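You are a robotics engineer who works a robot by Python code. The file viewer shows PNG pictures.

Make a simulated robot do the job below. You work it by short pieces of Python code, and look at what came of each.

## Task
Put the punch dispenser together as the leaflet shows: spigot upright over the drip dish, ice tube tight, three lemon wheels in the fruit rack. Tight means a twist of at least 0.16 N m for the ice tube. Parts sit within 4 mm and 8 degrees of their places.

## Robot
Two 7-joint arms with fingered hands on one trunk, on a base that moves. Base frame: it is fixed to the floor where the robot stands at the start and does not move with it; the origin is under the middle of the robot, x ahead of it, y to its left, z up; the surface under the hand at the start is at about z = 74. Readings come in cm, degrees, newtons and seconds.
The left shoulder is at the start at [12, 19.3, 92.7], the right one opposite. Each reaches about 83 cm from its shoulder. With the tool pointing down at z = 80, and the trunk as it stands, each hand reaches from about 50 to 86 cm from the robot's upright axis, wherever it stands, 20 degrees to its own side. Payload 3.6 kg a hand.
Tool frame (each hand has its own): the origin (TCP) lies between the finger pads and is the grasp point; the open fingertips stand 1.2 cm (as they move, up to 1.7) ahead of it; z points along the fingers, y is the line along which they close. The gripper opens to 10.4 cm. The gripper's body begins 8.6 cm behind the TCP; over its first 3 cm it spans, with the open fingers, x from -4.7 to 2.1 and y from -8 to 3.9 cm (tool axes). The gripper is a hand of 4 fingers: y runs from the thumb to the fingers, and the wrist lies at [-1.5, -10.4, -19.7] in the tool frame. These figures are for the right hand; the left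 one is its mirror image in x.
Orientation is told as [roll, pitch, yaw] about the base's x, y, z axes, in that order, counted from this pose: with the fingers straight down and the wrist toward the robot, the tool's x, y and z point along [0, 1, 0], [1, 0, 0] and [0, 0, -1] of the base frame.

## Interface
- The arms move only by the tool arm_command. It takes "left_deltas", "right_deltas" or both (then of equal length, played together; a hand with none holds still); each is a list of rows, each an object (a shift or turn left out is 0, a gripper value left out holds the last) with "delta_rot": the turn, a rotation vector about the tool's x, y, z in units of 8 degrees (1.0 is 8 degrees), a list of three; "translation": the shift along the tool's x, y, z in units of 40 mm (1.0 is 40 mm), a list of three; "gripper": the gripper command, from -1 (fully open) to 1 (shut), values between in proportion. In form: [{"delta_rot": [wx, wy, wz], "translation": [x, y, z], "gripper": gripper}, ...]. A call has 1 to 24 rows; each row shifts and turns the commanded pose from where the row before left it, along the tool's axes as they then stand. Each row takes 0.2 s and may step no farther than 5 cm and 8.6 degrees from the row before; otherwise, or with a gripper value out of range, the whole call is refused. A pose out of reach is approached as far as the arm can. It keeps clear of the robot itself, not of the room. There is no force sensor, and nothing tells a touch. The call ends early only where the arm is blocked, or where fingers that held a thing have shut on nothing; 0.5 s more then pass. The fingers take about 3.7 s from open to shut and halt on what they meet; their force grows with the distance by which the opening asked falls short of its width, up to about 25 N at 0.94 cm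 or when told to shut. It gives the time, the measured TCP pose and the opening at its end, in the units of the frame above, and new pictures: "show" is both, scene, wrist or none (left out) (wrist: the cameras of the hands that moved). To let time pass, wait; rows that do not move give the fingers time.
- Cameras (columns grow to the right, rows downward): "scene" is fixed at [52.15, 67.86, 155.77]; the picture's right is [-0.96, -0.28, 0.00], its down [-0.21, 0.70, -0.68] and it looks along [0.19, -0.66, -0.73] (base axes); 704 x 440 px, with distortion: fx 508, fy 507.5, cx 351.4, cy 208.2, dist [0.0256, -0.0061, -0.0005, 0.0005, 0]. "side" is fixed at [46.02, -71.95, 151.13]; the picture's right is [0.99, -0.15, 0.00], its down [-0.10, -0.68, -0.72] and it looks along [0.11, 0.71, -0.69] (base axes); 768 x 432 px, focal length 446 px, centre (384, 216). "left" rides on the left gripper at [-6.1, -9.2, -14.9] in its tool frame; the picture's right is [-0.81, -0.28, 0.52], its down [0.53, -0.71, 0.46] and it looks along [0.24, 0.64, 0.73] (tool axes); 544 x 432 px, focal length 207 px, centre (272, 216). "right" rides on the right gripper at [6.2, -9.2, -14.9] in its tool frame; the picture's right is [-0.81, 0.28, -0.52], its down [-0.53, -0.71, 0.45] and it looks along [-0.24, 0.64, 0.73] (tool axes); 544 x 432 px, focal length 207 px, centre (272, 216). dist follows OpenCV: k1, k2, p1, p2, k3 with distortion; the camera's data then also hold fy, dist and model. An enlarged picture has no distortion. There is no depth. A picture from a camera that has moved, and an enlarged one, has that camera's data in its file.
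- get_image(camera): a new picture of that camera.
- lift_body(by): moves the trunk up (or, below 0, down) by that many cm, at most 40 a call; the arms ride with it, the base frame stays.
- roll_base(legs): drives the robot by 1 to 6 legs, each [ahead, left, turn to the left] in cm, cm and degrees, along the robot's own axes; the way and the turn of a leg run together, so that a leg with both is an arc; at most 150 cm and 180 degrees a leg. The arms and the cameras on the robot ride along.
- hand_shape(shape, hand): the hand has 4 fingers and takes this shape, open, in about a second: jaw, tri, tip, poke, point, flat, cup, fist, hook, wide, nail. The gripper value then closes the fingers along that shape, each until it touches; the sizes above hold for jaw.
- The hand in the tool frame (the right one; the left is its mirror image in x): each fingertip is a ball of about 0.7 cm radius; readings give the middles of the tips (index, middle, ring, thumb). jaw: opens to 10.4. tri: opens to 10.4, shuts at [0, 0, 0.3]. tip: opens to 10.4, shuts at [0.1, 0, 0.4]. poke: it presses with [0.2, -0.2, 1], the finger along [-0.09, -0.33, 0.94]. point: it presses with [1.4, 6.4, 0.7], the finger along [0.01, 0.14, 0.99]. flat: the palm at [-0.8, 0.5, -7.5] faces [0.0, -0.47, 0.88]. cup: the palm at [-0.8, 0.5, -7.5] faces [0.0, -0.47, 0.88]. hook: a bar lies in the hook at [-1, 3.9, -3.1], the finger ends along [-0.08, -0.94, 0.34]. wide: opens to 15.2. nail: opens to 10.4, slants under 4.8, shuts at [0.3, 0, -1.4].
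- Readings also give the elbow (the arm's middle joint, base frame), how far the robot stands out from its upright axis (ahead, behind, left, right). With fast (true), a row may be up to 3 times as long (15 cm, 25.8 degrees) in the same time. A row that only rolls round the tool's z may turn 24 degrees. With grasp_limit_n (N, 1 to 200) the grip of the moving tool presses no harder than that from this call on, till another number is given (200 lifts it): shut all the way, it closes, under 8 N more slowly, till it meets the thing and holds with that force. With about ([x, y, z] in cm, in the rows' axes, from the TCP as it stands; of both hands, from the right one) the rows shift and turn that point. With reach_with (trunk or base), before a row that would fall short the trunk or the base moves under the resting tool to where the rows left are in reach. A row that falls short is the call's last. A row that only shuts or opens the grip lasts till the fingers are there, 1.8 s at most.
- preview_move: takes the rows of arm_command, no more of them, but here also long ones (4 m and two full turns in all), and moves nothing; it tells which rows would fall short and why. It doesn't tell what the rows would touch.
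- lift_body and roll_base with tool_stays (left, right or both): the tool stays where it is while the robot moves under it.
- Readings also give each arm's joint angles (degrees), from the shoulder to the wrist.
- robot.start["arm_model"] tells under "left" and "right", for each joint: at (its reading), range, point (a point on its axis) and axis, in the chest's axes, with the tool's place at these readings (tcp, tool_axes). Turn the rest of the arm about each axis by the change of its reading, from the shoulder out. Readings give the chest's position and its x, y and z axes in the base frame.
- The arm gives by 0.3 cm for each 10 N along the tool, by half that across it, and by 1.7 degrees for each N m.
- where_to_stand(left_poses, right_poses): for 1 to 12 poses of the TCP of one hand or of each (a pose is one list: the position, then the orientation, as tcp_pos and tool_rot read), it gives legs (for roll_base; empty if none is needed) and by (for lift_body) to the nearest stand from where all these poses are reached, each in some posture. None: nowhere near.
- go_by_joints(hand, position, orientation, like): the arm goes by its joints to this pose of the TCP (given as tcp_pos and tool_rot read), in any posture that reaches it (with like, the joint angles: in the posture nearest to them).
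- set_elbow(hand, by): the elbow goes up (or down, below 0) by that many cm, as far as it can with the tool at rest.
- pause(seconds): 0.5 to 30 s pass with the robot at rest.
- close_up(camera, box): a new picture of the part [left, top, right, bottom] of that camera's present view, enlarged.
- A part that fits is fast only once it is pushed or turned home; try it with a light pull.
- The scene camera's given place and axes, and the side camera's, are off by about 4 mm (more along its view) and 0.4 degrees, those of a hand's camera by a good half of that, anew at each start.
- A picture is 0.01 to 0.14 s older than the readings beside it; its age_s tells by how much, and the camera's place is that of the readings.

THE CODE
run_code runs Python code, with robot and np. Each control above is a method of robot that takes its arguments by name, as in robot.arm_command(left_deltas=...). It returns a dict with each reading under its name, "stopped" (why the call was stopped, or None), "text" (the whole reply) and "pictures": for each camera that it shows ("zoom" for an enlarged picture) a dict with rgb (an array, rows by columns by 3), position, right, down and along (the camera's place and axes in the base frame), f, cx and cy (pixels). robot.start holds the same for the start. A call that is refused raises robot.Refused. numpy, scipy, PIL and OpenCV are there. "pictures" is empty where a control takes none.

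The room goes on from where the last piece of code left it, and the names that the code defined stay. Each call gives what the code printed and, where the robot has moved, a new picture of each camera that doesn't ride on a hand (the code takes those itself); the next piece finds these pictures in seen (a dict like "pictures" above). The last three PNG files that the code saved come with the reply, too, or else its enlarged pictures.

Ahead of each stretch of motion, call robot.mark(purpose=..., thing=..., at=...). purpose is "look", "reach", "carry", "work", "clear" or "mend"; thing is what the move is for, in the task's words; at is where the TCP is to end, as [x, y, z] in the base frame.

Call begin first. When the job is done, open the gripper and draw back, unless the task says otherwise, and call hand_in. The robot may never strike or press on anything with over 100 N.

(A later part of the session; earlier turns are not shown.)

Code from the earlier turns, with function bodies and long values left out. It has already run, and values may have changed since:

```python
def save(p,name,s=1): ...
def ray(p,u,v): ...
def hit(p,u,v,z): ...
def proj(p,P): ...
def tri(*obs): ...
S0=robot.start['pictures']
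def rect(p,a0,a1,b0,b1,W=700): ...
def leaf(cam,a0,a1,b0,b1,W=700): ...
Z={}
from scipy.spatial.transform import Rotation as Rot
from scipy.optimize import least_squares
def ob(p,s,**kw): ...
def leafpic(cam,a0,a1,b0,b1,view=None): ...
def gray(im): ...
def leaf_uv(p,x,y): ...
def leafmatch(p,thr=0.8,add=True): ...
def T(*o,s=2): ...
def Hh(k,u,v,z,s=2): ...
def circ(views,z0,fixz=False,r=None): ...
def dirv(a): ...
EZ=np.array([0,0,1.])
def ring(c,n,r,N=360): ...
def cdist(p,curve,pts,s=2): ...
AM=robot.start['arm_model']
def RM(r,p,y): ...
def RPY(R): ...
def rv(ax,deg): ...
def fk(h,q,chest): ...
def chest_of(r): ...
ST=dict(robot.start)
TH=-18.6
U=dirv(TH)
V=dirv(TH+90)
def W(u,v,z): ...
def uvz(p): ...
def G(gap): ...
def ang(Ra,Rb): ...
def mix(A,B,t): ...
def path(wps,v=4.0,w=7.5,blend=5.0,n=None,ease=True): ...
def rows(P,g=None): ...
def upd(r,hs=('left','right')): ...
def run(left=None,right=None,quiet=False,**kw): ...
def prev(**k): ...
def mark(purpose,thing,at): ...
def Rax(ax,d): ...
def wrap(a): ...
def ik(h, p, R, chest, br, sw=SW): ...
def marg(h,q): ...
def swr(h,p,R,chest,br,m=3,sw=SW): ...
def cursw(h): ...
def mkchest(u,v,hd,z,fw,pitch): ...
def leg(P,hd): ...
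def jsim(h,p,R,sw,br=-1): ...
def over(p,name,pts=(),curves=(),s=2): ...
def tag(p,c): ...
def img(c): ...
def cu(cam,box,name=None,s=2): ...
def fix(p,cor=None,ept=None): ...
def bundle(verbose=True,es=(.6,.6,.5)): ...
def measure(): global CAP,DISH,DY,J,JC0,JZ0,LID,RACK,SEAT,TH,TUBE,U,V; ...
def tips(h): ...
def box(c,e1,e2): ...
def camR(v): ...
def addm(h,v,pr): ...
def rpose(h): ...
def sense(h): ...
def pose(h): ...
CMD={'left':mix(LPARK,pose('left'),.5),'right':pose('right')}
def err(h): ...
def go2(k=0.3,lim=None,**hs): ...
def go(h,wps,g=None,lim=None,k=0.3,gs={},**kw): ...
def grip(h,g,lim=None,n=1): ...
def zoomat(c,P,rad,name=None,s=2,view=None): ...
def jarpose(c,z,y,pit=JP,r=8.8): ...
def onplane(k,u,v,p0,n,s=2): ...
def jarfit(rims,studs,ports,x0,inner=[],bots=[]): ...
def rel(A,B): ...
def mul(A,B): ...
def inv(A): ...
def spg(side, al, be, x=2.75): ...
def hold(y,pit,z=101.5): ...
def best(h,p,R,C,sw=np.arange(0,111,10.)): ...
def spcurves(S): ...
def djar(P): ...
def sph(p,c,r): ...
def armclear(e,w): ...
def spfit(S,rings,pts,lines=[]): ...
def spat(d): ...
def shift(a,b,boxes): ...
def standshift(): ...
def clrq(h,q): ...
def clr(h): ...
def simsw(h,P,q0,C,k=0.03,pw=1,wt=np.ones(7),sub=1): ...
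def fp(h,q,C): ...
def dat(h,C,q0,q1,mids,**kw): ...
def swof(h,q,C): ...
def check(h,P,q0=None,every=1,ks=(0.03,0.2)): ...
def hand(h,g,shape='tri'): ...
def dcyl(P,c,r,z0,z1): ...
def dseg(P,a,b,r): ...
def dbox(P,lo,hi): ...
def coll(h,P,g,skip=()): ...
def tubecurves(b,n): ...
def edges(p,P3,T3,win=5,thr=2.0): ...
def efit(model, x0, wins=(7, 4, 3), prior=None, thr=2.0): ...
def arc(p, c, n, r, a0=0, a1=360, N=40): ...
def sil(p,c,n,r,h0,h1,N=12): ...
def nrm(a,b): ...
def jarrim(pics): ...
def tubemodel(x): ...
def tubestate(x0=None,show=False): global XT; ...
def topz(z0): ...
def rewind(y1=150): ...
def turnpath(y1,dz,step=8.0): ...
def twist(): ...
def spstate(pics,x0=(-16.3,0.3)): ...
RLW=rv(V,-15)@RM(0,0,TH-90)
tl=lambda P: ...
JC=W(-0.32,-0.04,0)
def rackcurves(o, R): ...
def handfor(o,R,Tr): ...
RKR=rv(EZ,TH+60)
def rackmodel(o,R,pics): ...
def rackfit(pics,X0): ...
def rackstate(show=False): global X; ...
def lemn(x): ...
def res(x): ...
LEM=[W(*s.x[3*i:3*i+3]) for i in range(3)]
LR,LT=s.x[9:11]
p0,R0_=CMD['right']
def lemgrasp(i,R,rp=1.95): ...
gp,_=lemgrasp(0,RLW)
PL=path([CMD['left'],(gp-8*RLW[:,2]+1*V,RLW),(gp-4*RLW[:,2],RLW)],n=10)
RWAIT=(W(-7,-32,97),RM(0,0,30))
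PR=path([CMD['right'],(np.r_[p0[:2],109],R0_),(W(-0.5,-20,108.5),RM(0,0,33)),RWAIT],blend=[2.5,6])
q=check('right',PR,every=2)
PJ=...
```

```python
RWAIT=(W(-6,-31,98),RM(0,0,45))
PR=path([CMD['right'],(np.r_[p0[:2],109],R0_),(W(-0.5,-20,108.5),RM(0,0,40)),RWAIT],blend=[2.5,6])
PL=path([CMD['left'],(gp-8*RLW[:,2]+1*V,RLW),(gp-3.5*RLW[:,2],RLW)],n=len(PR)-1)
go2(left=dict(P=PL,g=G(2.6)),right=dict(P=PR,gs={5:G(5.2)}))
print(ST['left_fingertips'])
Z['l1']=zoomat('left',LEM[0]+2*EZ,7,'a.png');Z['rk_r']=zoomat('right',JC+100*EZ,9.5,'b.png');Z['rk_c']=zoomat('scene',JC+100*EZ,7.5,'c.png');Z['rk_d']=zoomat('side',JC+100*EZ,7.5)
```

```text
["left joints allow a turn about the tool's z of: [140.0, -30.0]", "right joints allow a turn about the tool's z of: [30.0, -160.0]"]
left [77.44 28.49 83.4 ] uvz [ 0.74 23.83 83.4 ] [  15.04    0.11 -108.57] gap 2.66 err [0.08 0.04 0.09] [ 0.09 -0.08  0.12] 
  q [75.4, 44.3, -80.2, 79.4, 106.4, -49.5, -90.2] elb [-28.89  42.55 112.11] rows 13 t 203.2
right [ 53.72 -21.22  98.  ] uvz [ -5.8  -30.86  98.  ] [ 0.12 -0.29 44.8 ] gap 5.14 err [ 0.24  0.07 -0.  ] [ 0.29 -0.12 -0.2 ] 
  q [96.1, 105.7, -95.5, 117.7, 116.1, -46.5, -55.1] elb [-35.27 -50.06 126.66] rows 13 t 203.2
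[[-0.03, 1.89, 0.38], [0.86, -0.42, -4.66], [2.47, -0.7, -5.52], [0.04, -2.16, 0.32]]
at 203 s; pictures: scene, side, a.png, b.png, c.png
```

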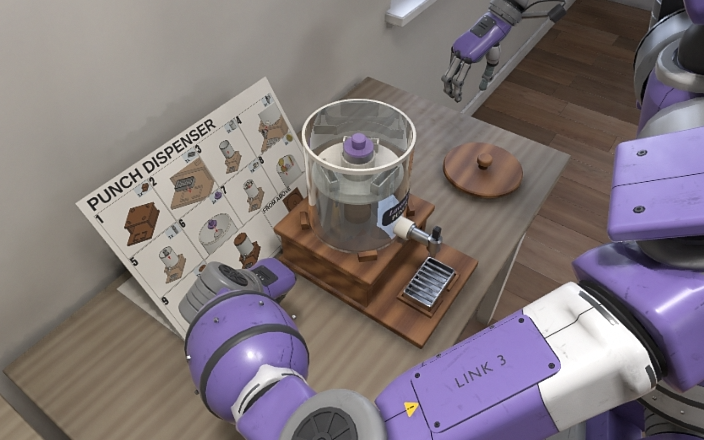

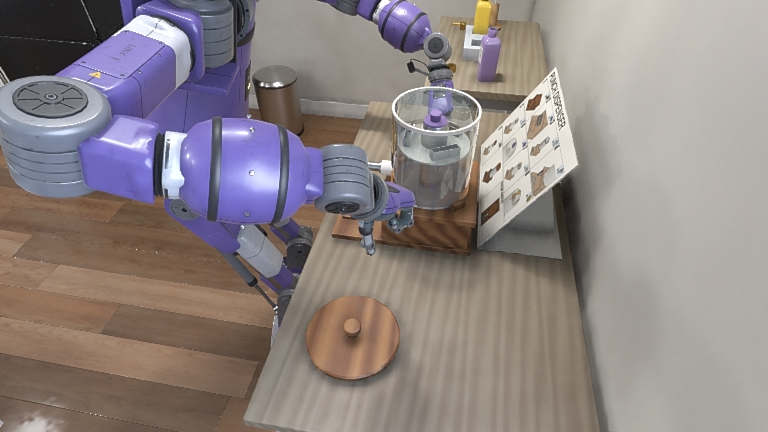

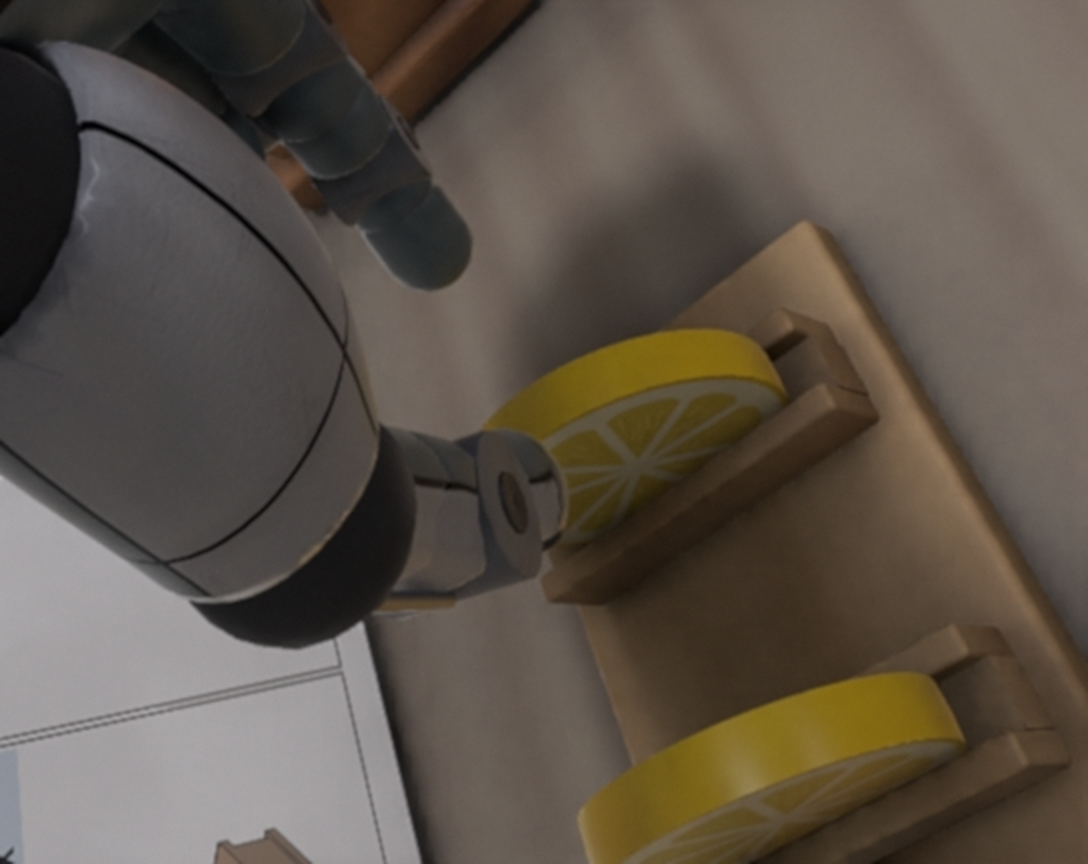

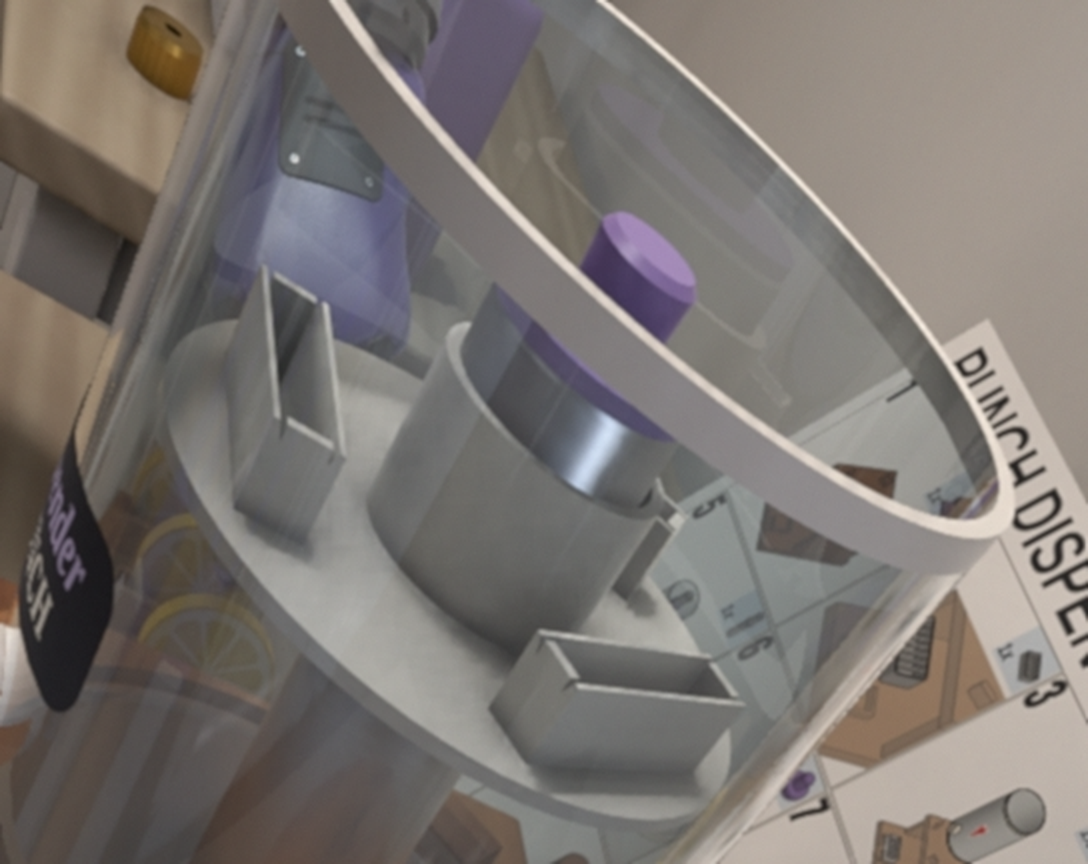

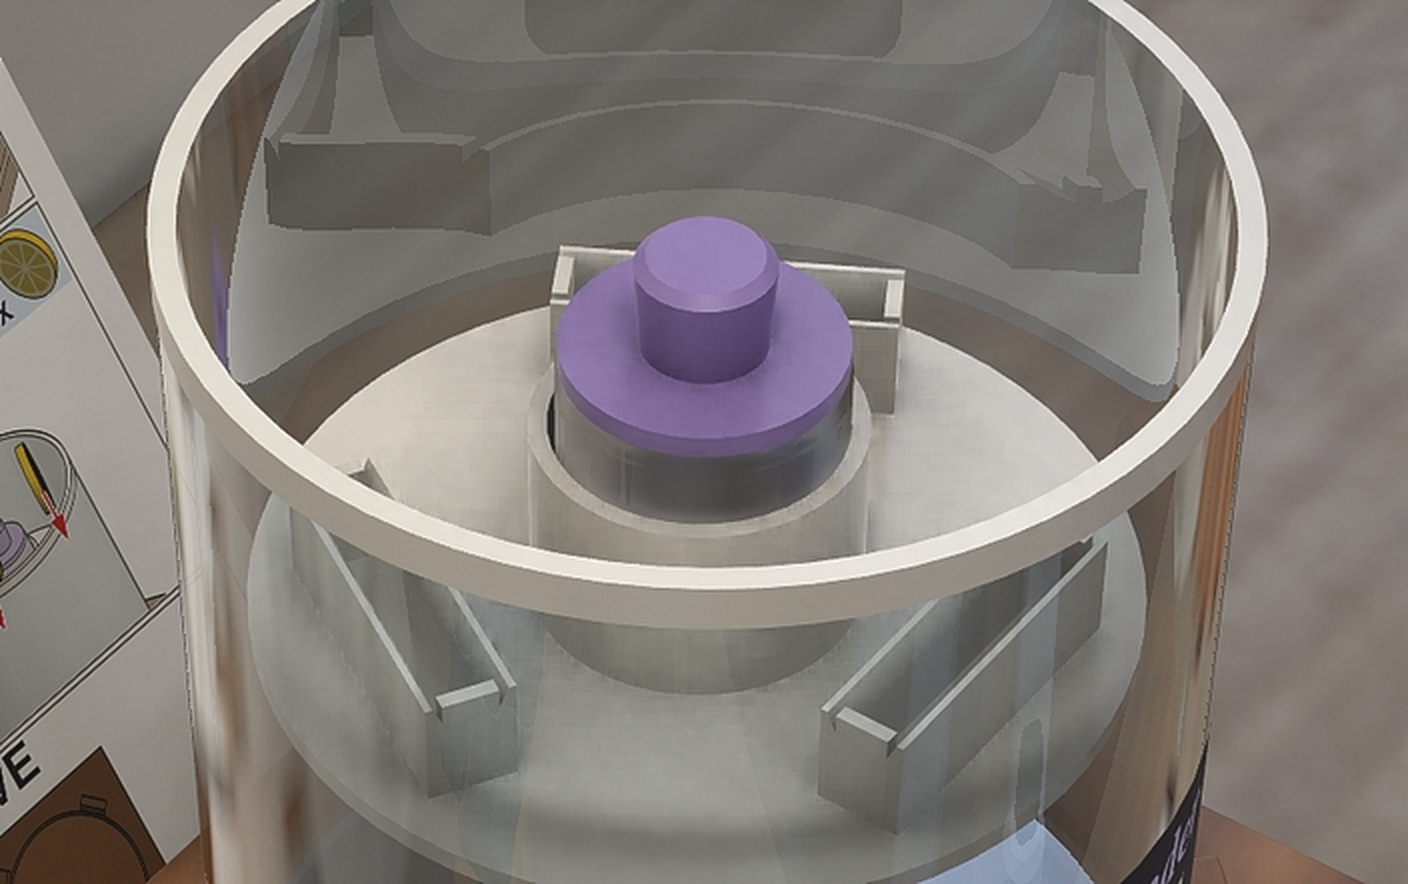

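```python
RK=(JC+100.25*EZ,RKR)
over(Z['rk_d'],'b.png',[],rackcurves(*RK))
over(Z['rk_c'],'c.png',[],rackcurves(*RK))
def lemcurves(c,n): return [ring(c+s*LT/2*n,n,LR) for s in(1,-1)]
over(Z['l1'],'a.png',[LEM[0]+LT/2*V,LEM[1]+LT/2*V,*tips('left')[[0,3]]],lemcurves(LEM[0],V)+lemcurves(LEM[1],V))
```

```text
at 203 s; pictures: b.png, c.png, a.png
```

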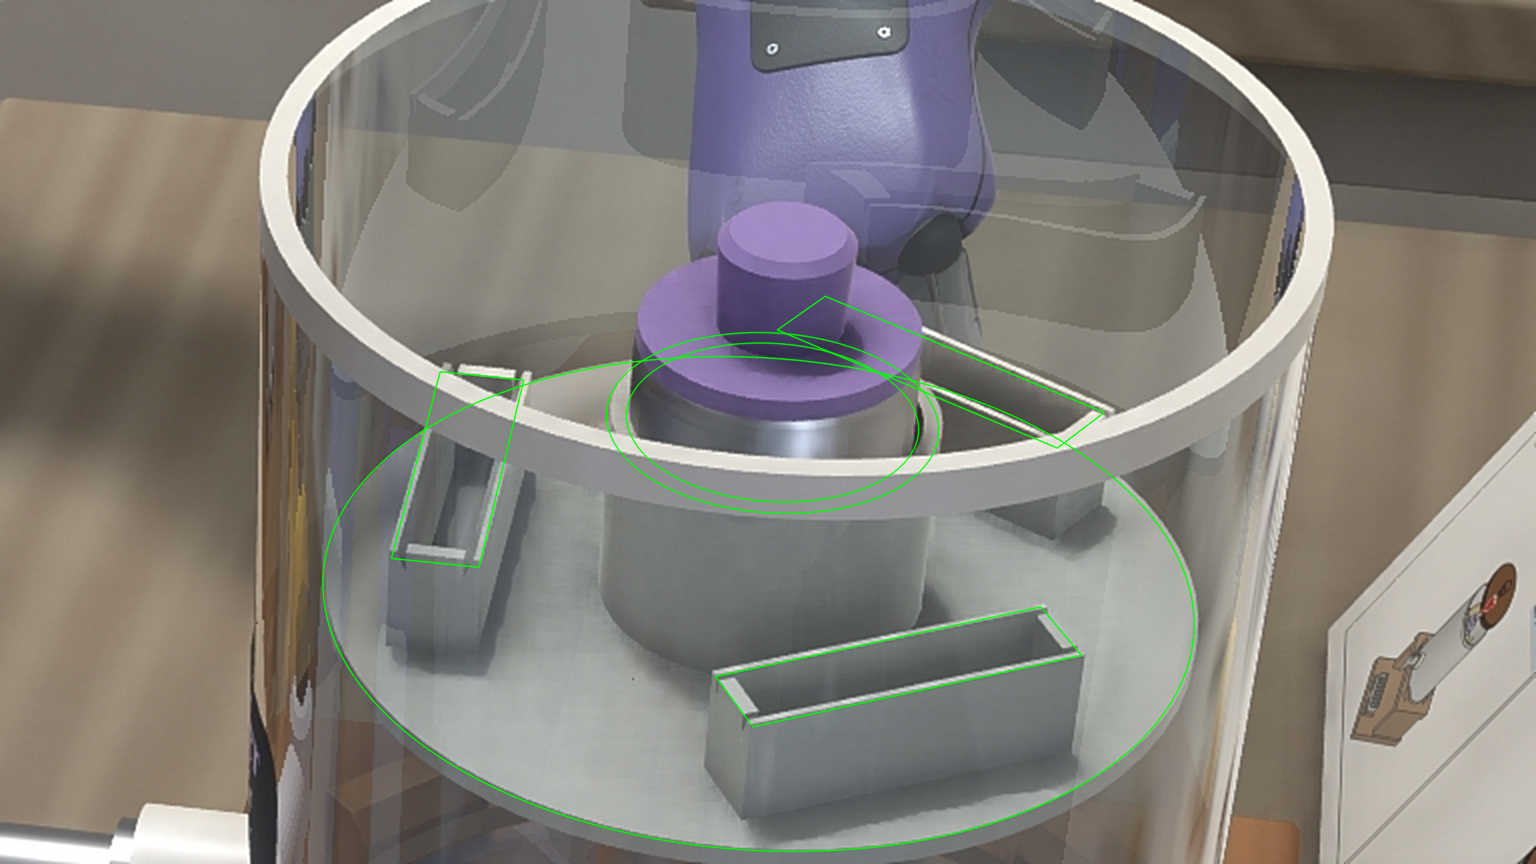

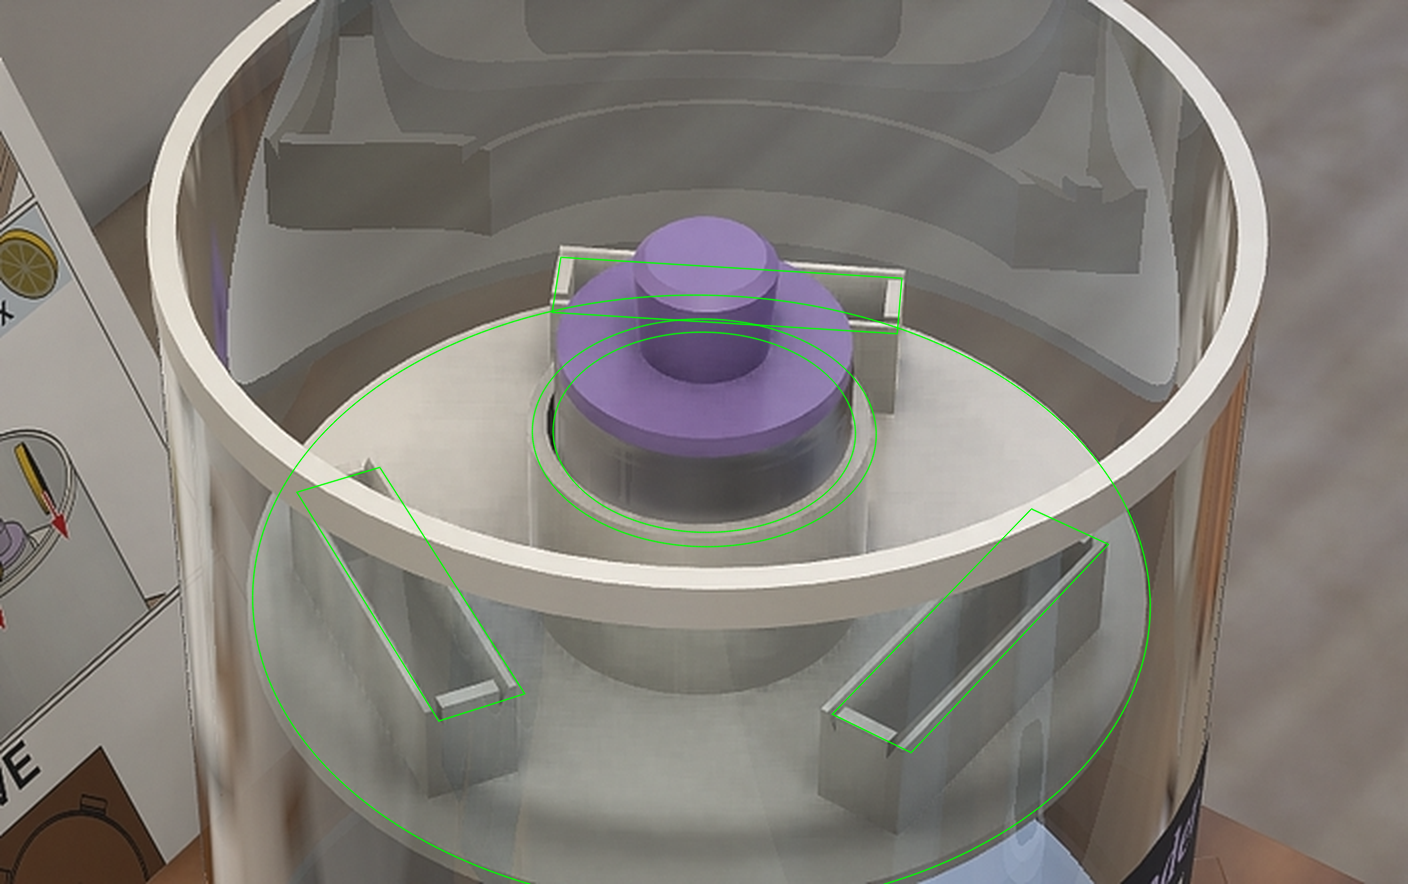

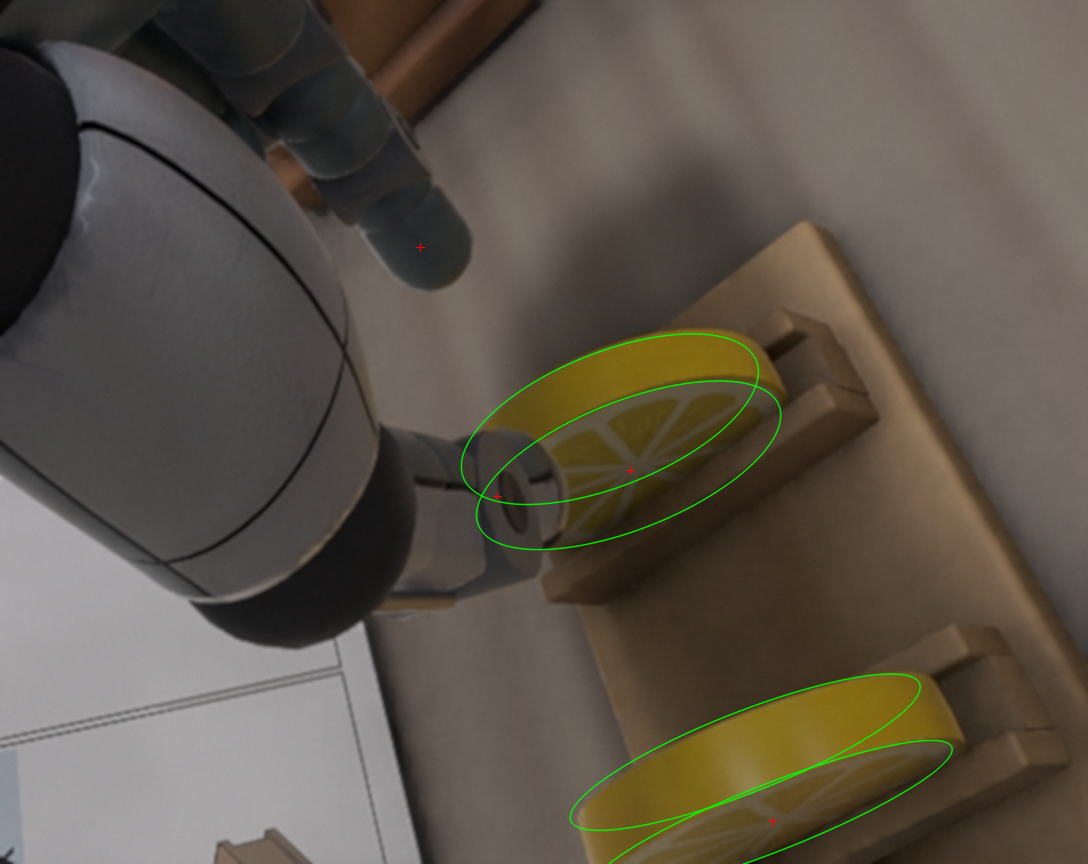

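```python
def corner(X,i,o,t): return X[0]+X[1]@rv(EZ,120*i)@np.array([6.25 if o else 4.69,3.08*t,-1.58])
RO={'rk_c':[(0,0,-1,368,459),(0,1,1,429,713),(0,0,1,517,686),(1,0,-1,822,710),(1,1,-1,901,749),(1,1,1,1107,543),(2,1,1,560,246),(2,0,1,551,304),(2,1,-1,905,270),(2,0,-1,899,325)],
'rk_d':[(1,1,-1,444,364),(1,0,-1,531,372),(1,1,1,391,550),(1,0,1,481,560),(2,0,-1,712,672),(2,1,-1,750,723),(2,1,1,1083,654),(2,0,1,1045,605),(0,1,-1,1115,410)],
'rk_r':[(1,1,-1,262,265),(1,0,-1,327,304),(1,1,1,277,418),(1,0,1,345,457),(2,0,-1,540,631),(2,1,-1,579,685),(2,1,1,742,705),(2,0,1,709,654)]}
mkr=lambda x:(W(*x[:3]),Rot.from_rotvec(np.radians(x[4]*U+x[5]*V)).as_matrix()@rv(EZ,TH+60+x[3]))
def res(x): return np.concatenate([proj(fix(Z[k]),corner(mkr(x),*o[:3]))[0]*2+(x[6:8] if k=='rk_r' else 0)-o[3:] for k in RO for o in RO[k]])
s=least_squares(res,[-.3,0,100.25,0,0,0,0,0]);print(s.x,abs(s.fun).mean());RK=mkr(s.x)
gp,_=lemgrasp(0,RLW)
go('left',[(gp-0.1*U+0.1*RLW[:,1],RLW)],g=G(2.0))
grip('left',1,lim=6)
Z['l1g']=zoomat('left',LEM[0]+1*EZ,5)
over(Z['l1g'],'a.png',[LEM[0]+LT/2*V,*tips('left')[[0,3]]],lemcurves(LEM[0],V))
```

```text
[ -0.24  -0.03 100.36  -0.86  -0.15  -0.03  -0.63   3.12] 1.4002574156008516
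["left joints allow a turn about the tool's z of: [130.0, -30.0]"]
left [78.   27.87 79.91] uvz [ 1.47 23.42 79.91] [  15.07    0.13 -108.56] gap 2.04 err [-0.09 -0.23 -0.01] [ 0.1  -0.11  0.13] 
  q [73.4, 39.9, -81.0, 71.8, 108.5, -48.0, -95.7] elb [-28.02  41.05 110.54] rows 3 t 204.2
["left joints allow a turn about the tool's z of: [130.0, -30.0]"]
gap 0.24 [[-0.23, 0.85, 0.47], [1.0, -0.43, -5.21], [2.42, -0.7, -5.96], [-0.02, -1.06, 0.29]] err [-0.07 -0.15  0.01] [ 0.08 -0.1   0.15] t 205.7
at 206 s; pictures: scene, side, a.png
```

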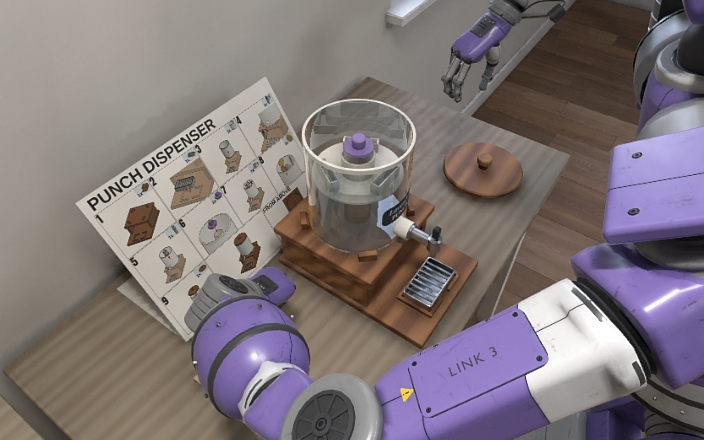

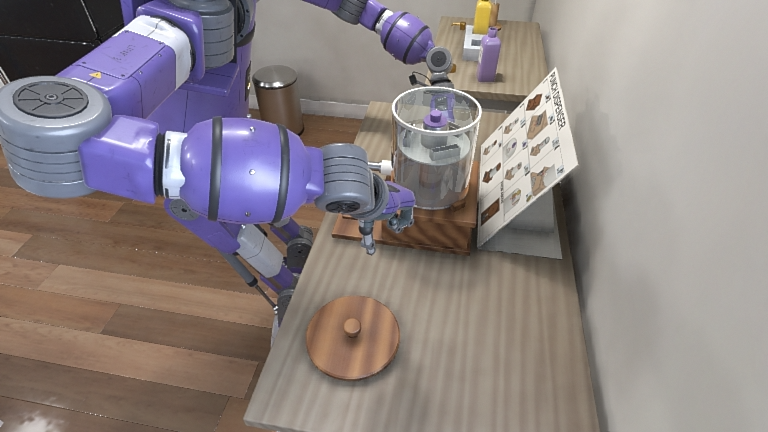

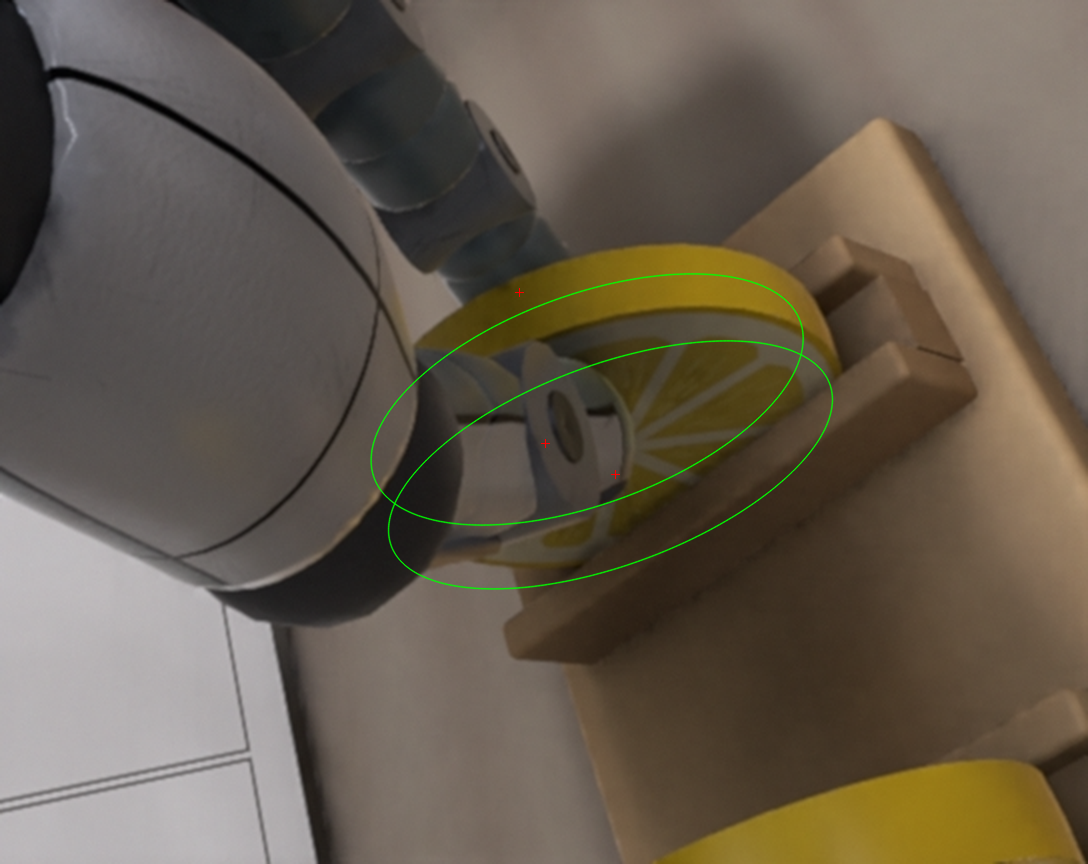

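```python
def slot(i):
    Q=RK[1]@rv(EZ,120*i);return RK[0]+Q@np.array([5.47,0,-1.58]),Q[:,0],Q[:,1]
for i in range(3): print(uvz(slot(i)[0]),np.degrees(np.arctan2(slot(i)[1][1],slot(i)[1][0])))
m,er,et=slot(1);yw=np.degrees(np.arctan2(-er[1],-er[0]));Rs1=RM(0,0,yw)
p0=CMD['left'][0]
top=np.r_[(m-0.3*er)[:2],112.3]
PL=path([CMD['left'],(p0+0.1*V+2.5*EZ,RLW)],n=3)[:-1]
PL+=path([PL[-1],(p0+0.1*V+12*EZ,RLW),(W(-2,16.5,111.5),RM(0,0,-60)),(top,Rs1),(top-5.8*EZ,Rs1)],blend=[5,6,2.5])[1:]
q=check('left',PL,every=2);print(coll('left',PL,.5))
for p,R in PL:
    rr=ring(p+2.25*R[:,2],R[:,1],LR,36);print(uvz(p).round(1),np.hypot(np.linalg.norm(rr[:,:2]-JC[:2],axis=1)-8.8,np.maximum(rr[:,2]-105,0)).min().round(1),end='; ')
```

```text
[ 2.57  4.66 98.77] 40.446492659335995
[-5.71  0.04 98.78] 160.44663746471713
[ 2.42 -4.82 98.8 ] -79.55334715489032
[ 1.5 23.6 80.7] sw [86, 84] clr [20.9, 20.8] q [ 72.  41. -77.  73. 106. -50. -94.] m 58.0
[ 1.5 23.7 83.6] sw [85, 80] clr [21.0, 21.0] q [ 71.  42. -71.  78. 101. -54. -89.] m 61.0
[ 1.4 23.5 90.9] sw [84, 76] clr [21.6, 21.5] q [ 75.  46. -67.  88.  98. -60. -78.] m 55.0
[ 0.5 21.7 97.5] sw [83, 74] clr [22.2, 22.0] q [ 78.  50. -64. 100.  93. -61. -52.] m 44.0
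[ -0.5  19.6 103. ] sw [82, 73] clr [23.3, 23.0] q [ 83.  50. -62. 108.  86. -64. -25.] m 36.0
[ -1.5  17.5 108.4] sw [80, 71] clr [25.2, 24.9] q [ 90.  49. -61. 115.  82. -70.  -0.] m 29.0
[ -2.6  13.6 111.5] sw [80, 72] clr [25.3, 25.1] q [ 96.  44. -63. 121.  74. -77.  27.] m 23.0
[ -3.8   7.8 111.9] sw [82, 76] clr [23.5, 23.1] q [102.  33. -69. 125.  63. -87.  56.] m 19.0
[ -5.    2.  112.2] sw [86, 83] clr [21.7, 21.2] q [109.  19. -77. 124.  60. -97.  82.] m 18.0
[ -5.4   0.  107.7] sw [87, 89] clr [17.5, 17.8] q [110.  15. -87. 123.  56. -95.  93.] m 20.0
[ -5.4   0.  106.5] sw [88, 91] clr [16.6, 17.0] q [110.  15. -90. 123.  55. -93.  94.] m 21.0
{'jar': (1.9, 20, 0), 'pipe': (16.8, 20, 0), 'body': (16.1, 20, 0), 'port': (15.6, 20, 0), 'stand': (7.6, 0, 12), 'table': (4.6, 0, 5), 'leaf': (11.5, 0, 10)}
[ 1.5 23.6 79.9] 14.8; [ 1.5 23.6 80.7] 14.9; [ 1.5 23.7 81.9] 14.9; [ 1.5 23.7 83.6] 14.9; [ 1.5 23.7 87.1] 14.9; [ 1.4 23.5 90.9] 14.6; [ 1.  22.7 94.6] 13.6; [ 0.5 21.7 97.5] 12.3; [  0.   20.6 100.2] 11.1; [ -0.5  19.6 103. ] 9.8; [ -1.   18.6 105.8] 8.6; [ -1.5  17.5 108.4] 7.3; [ -2.   15.9 110.4] 6.0; [ -2.6  13.6 111.5] 4.4; [ -3.2  10.8 111.8] 2.6; [ -3.8   7.8 111.9] 2.0; [ -4.4   4.9 112.1] 2.9; [ -5.    2.  112.2] 4.1; [ -5.4   0.1 110.1] 3.5; [ -5.4   0.  107.7] 3.1; [ -5.4   0.  106.5] 3.0;
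at 206 s; pictures: none, as the robot has not moved
```

```python
mark('carry','lemon wheel',np.r_[top[:2],102.4])
go2(left=dict(P=PL));print(ST['left_fingertips'])
def lemviews(rad=7):
    P_=pose('left')[0]-1.5*EZ
    Z['L']=zoomat('left',P_-1*EZ,rad-1);Z['R']=zoomat('right',P_,rad+1);Z['S']=zoomat('scene',P_,rad-1);Z['D']=zoomat('side',P_,rad)
lemviews(8)
p_,R_=pose('left');c_=p_+2.25*R_[:,2]-0.1*R_[:,1]
for k,n in zip('LRD','abc'): over(Z[k],n+'.png',list(tips('left')),lemcurves(c_,R_[:,1]))
```

```text
["left joints allow a turn about the tool's z of: [240.0, -90.0]"]
left [ 64.06   8.13 106.36] uvz [ -5.4    0.26 106.36] [  0.06  -0.06 -19.98] gap 0.16 err [ 0.07  0.21 -0.14] [ 0.04 -0.07 -0.43] 
  q [112.6, 15.3, -92.0, 123.7, 55.5, -90.6, 95.4] elb [-15.74  30.86 127.54] rows 20 t 210.1
[[-0.23, 0.85, 0.47], [0.9, -0.19, -5.9], [2.47, -0.43, -6.59], [-0.04, -0.92, 0.28]]
at 210 s; pictures: scene, side, a.png, b.png, c.png
```

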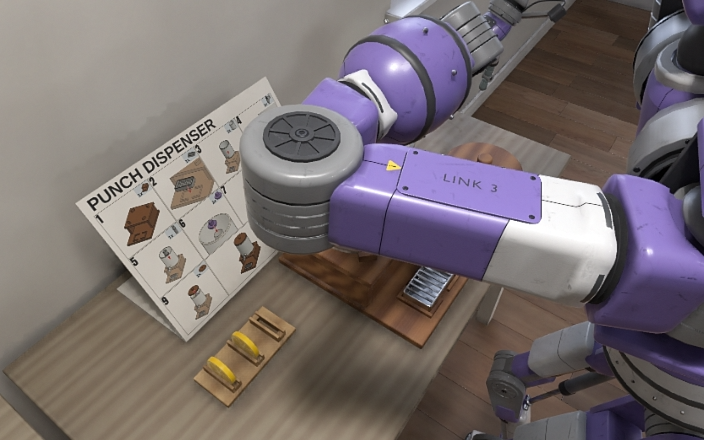

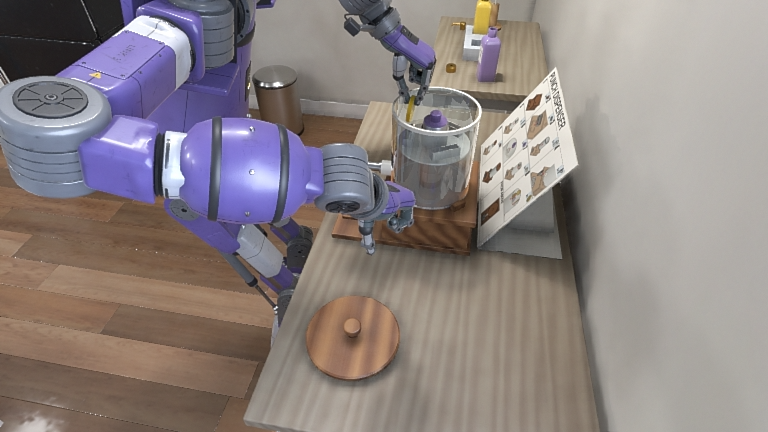

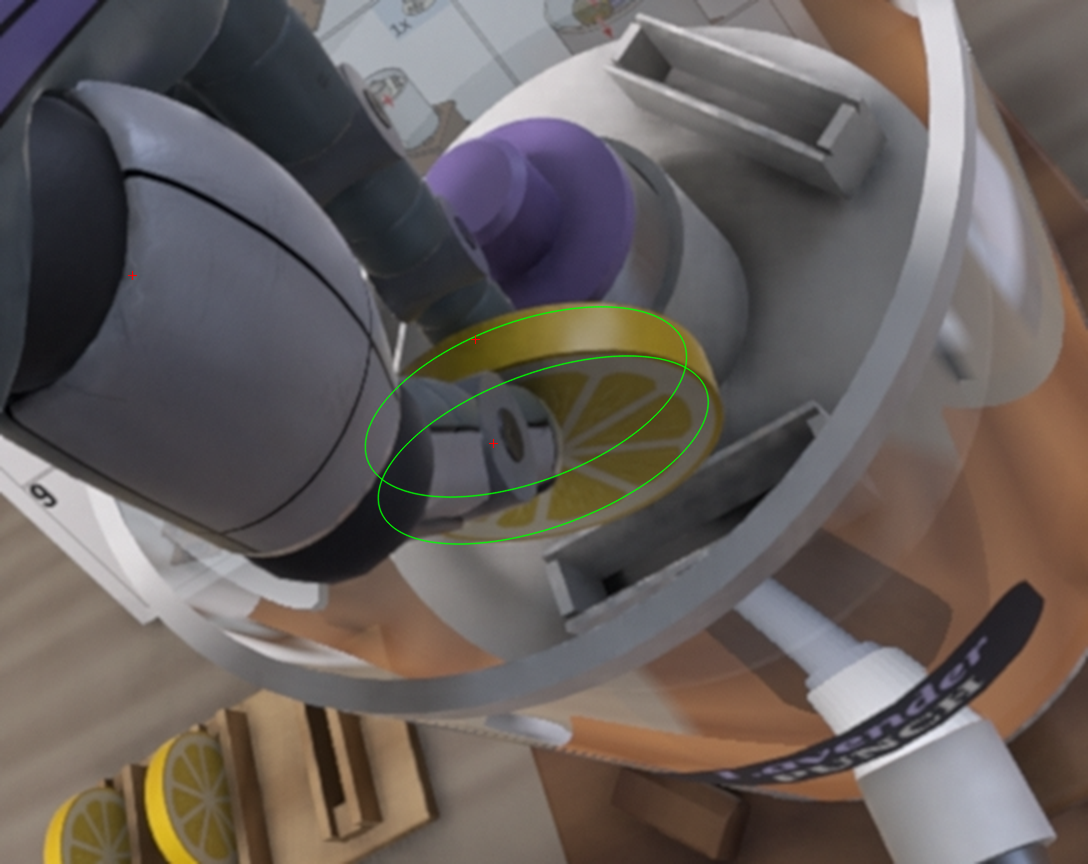

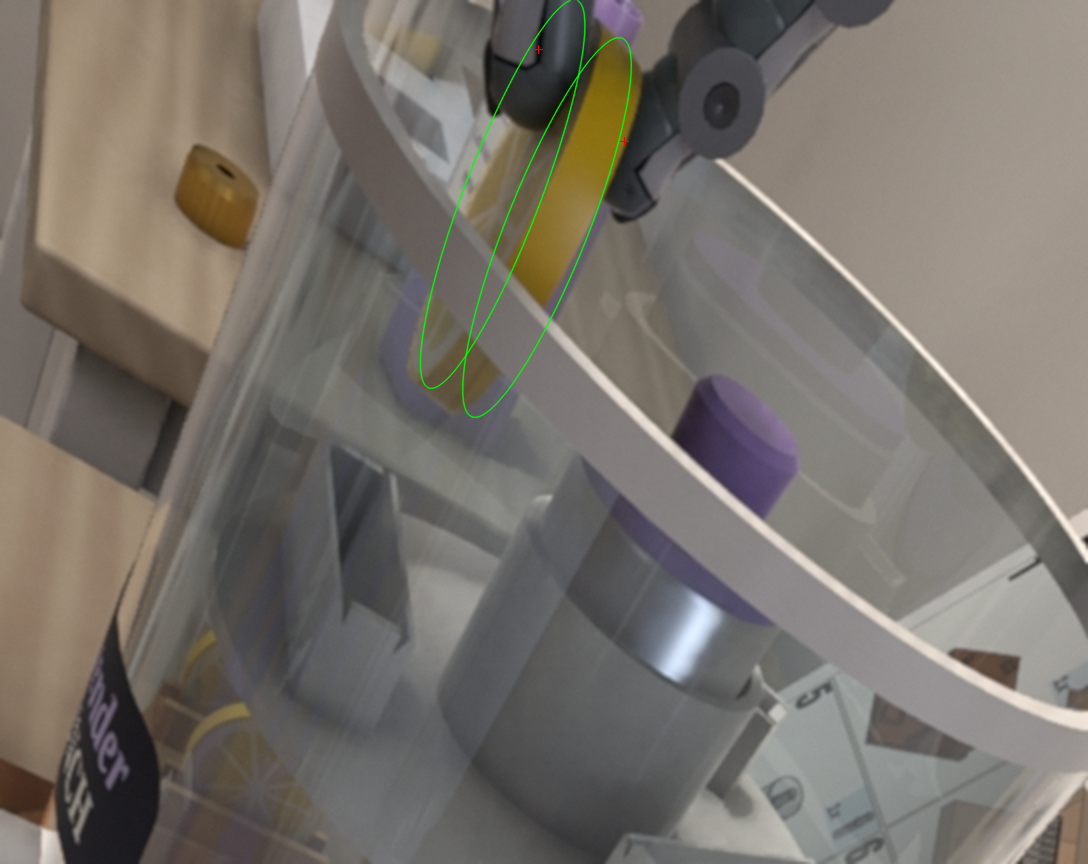

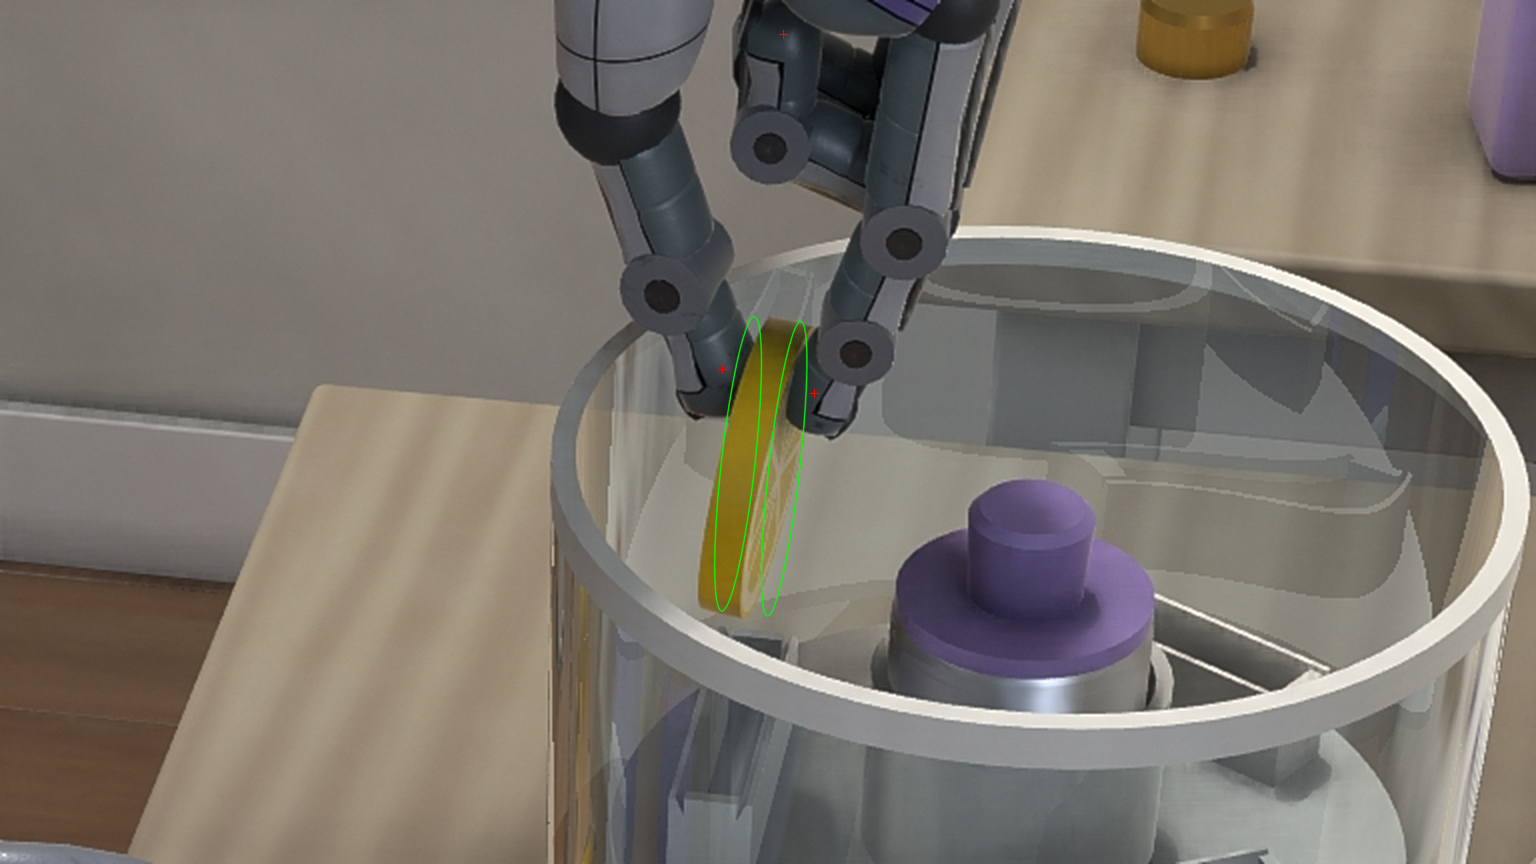

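```python
def lemfit(E,cen=None,show=True):
    p_,R_=pose('left')
    def mk(x): return p_+R_@(np.array([0,-.05,2.25])+x[:3]),R_@Rot.from_rotvec(np.radians([x[3],0,x[4]])).as_matrix()
    def res(x):
        c,Q=mk(x);r=[]
        for k,s,P in E: r+=list(cdist(Z[k],ring(c+s*LT/2*Q[:,1],Q[:,1],LR,2000),np.array(P)-(np.array([-.6,3.1]) if k=='R' else 0)))
        for k,s,uv in cen or []: r+=list(proj(fix(Z[k]),c+s*LT/2*Q[:,1])[0]*2+(np.array([-.6,3.1]) if k=='R' else 0)-uv)
        return np.r_[r,x*.01]
    best=min((least_squares(res,x0,loss='soft_l1',f_scale=2,diff_step=None,x_scale=[1,1,1,10,10]) for x0 in([0,0,0,0,0],[0,-.1,0,3,5],[0,0,0,3,-5])),key=lambda s:s.cost)
    c,Q=mk(best.x);print('in tool',best.x,'res',abs(best.fun[:-5]).mean().round(1),'centre',uvz(c),'normal az',np.degrees(np.arctan2(Q[1,1],Q[0,1])).round(1),'el',np.degrees(np.arcsin(Q[2,1])).round(1))
    return c,Q
E=[('L',-1,[(520,365),(600,351),(660,354),(705,372),(722,405),(705,450),(650,497),(580,530),(500,542)]),('L',1,[(430,349),(490,318),(590,302),(650,312),(690,335)]),
('D',-1,[(698,595),(703,540),(718,460),(740,380),(762,328)]),('D',1,[(742,595),(750,530),(768,450),(790,375),(748,616),(770,575),(790,505),(803,440)]),
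('R',-1,[(597,50),(580,105),(550,180),(512,265),(470,215),(510,135),(410,362)]),('R',1,[(642,80),(622,150),(590,225),(548,298),(458,414)])]
LX=lemfit(E)
over(Z['D'],'a.png',[],lemcurves(LX[0],LX[1][:,1]))
p_,R_=pose('left')
Z['R2']=zoomat('right',p_+3*EZ,7,'b.png');Z['D2']=zoomat('side',p_+4*EZ,6,'c.png')
```

```text
in tool [-0.18 -0.08 -0.03  5.42  3.81] res 2.1 centre [ -5.54   0.09 104.14] normal az -23.8 el -5.4
at 210 s; pictures: a.png, b.png, c.png
```

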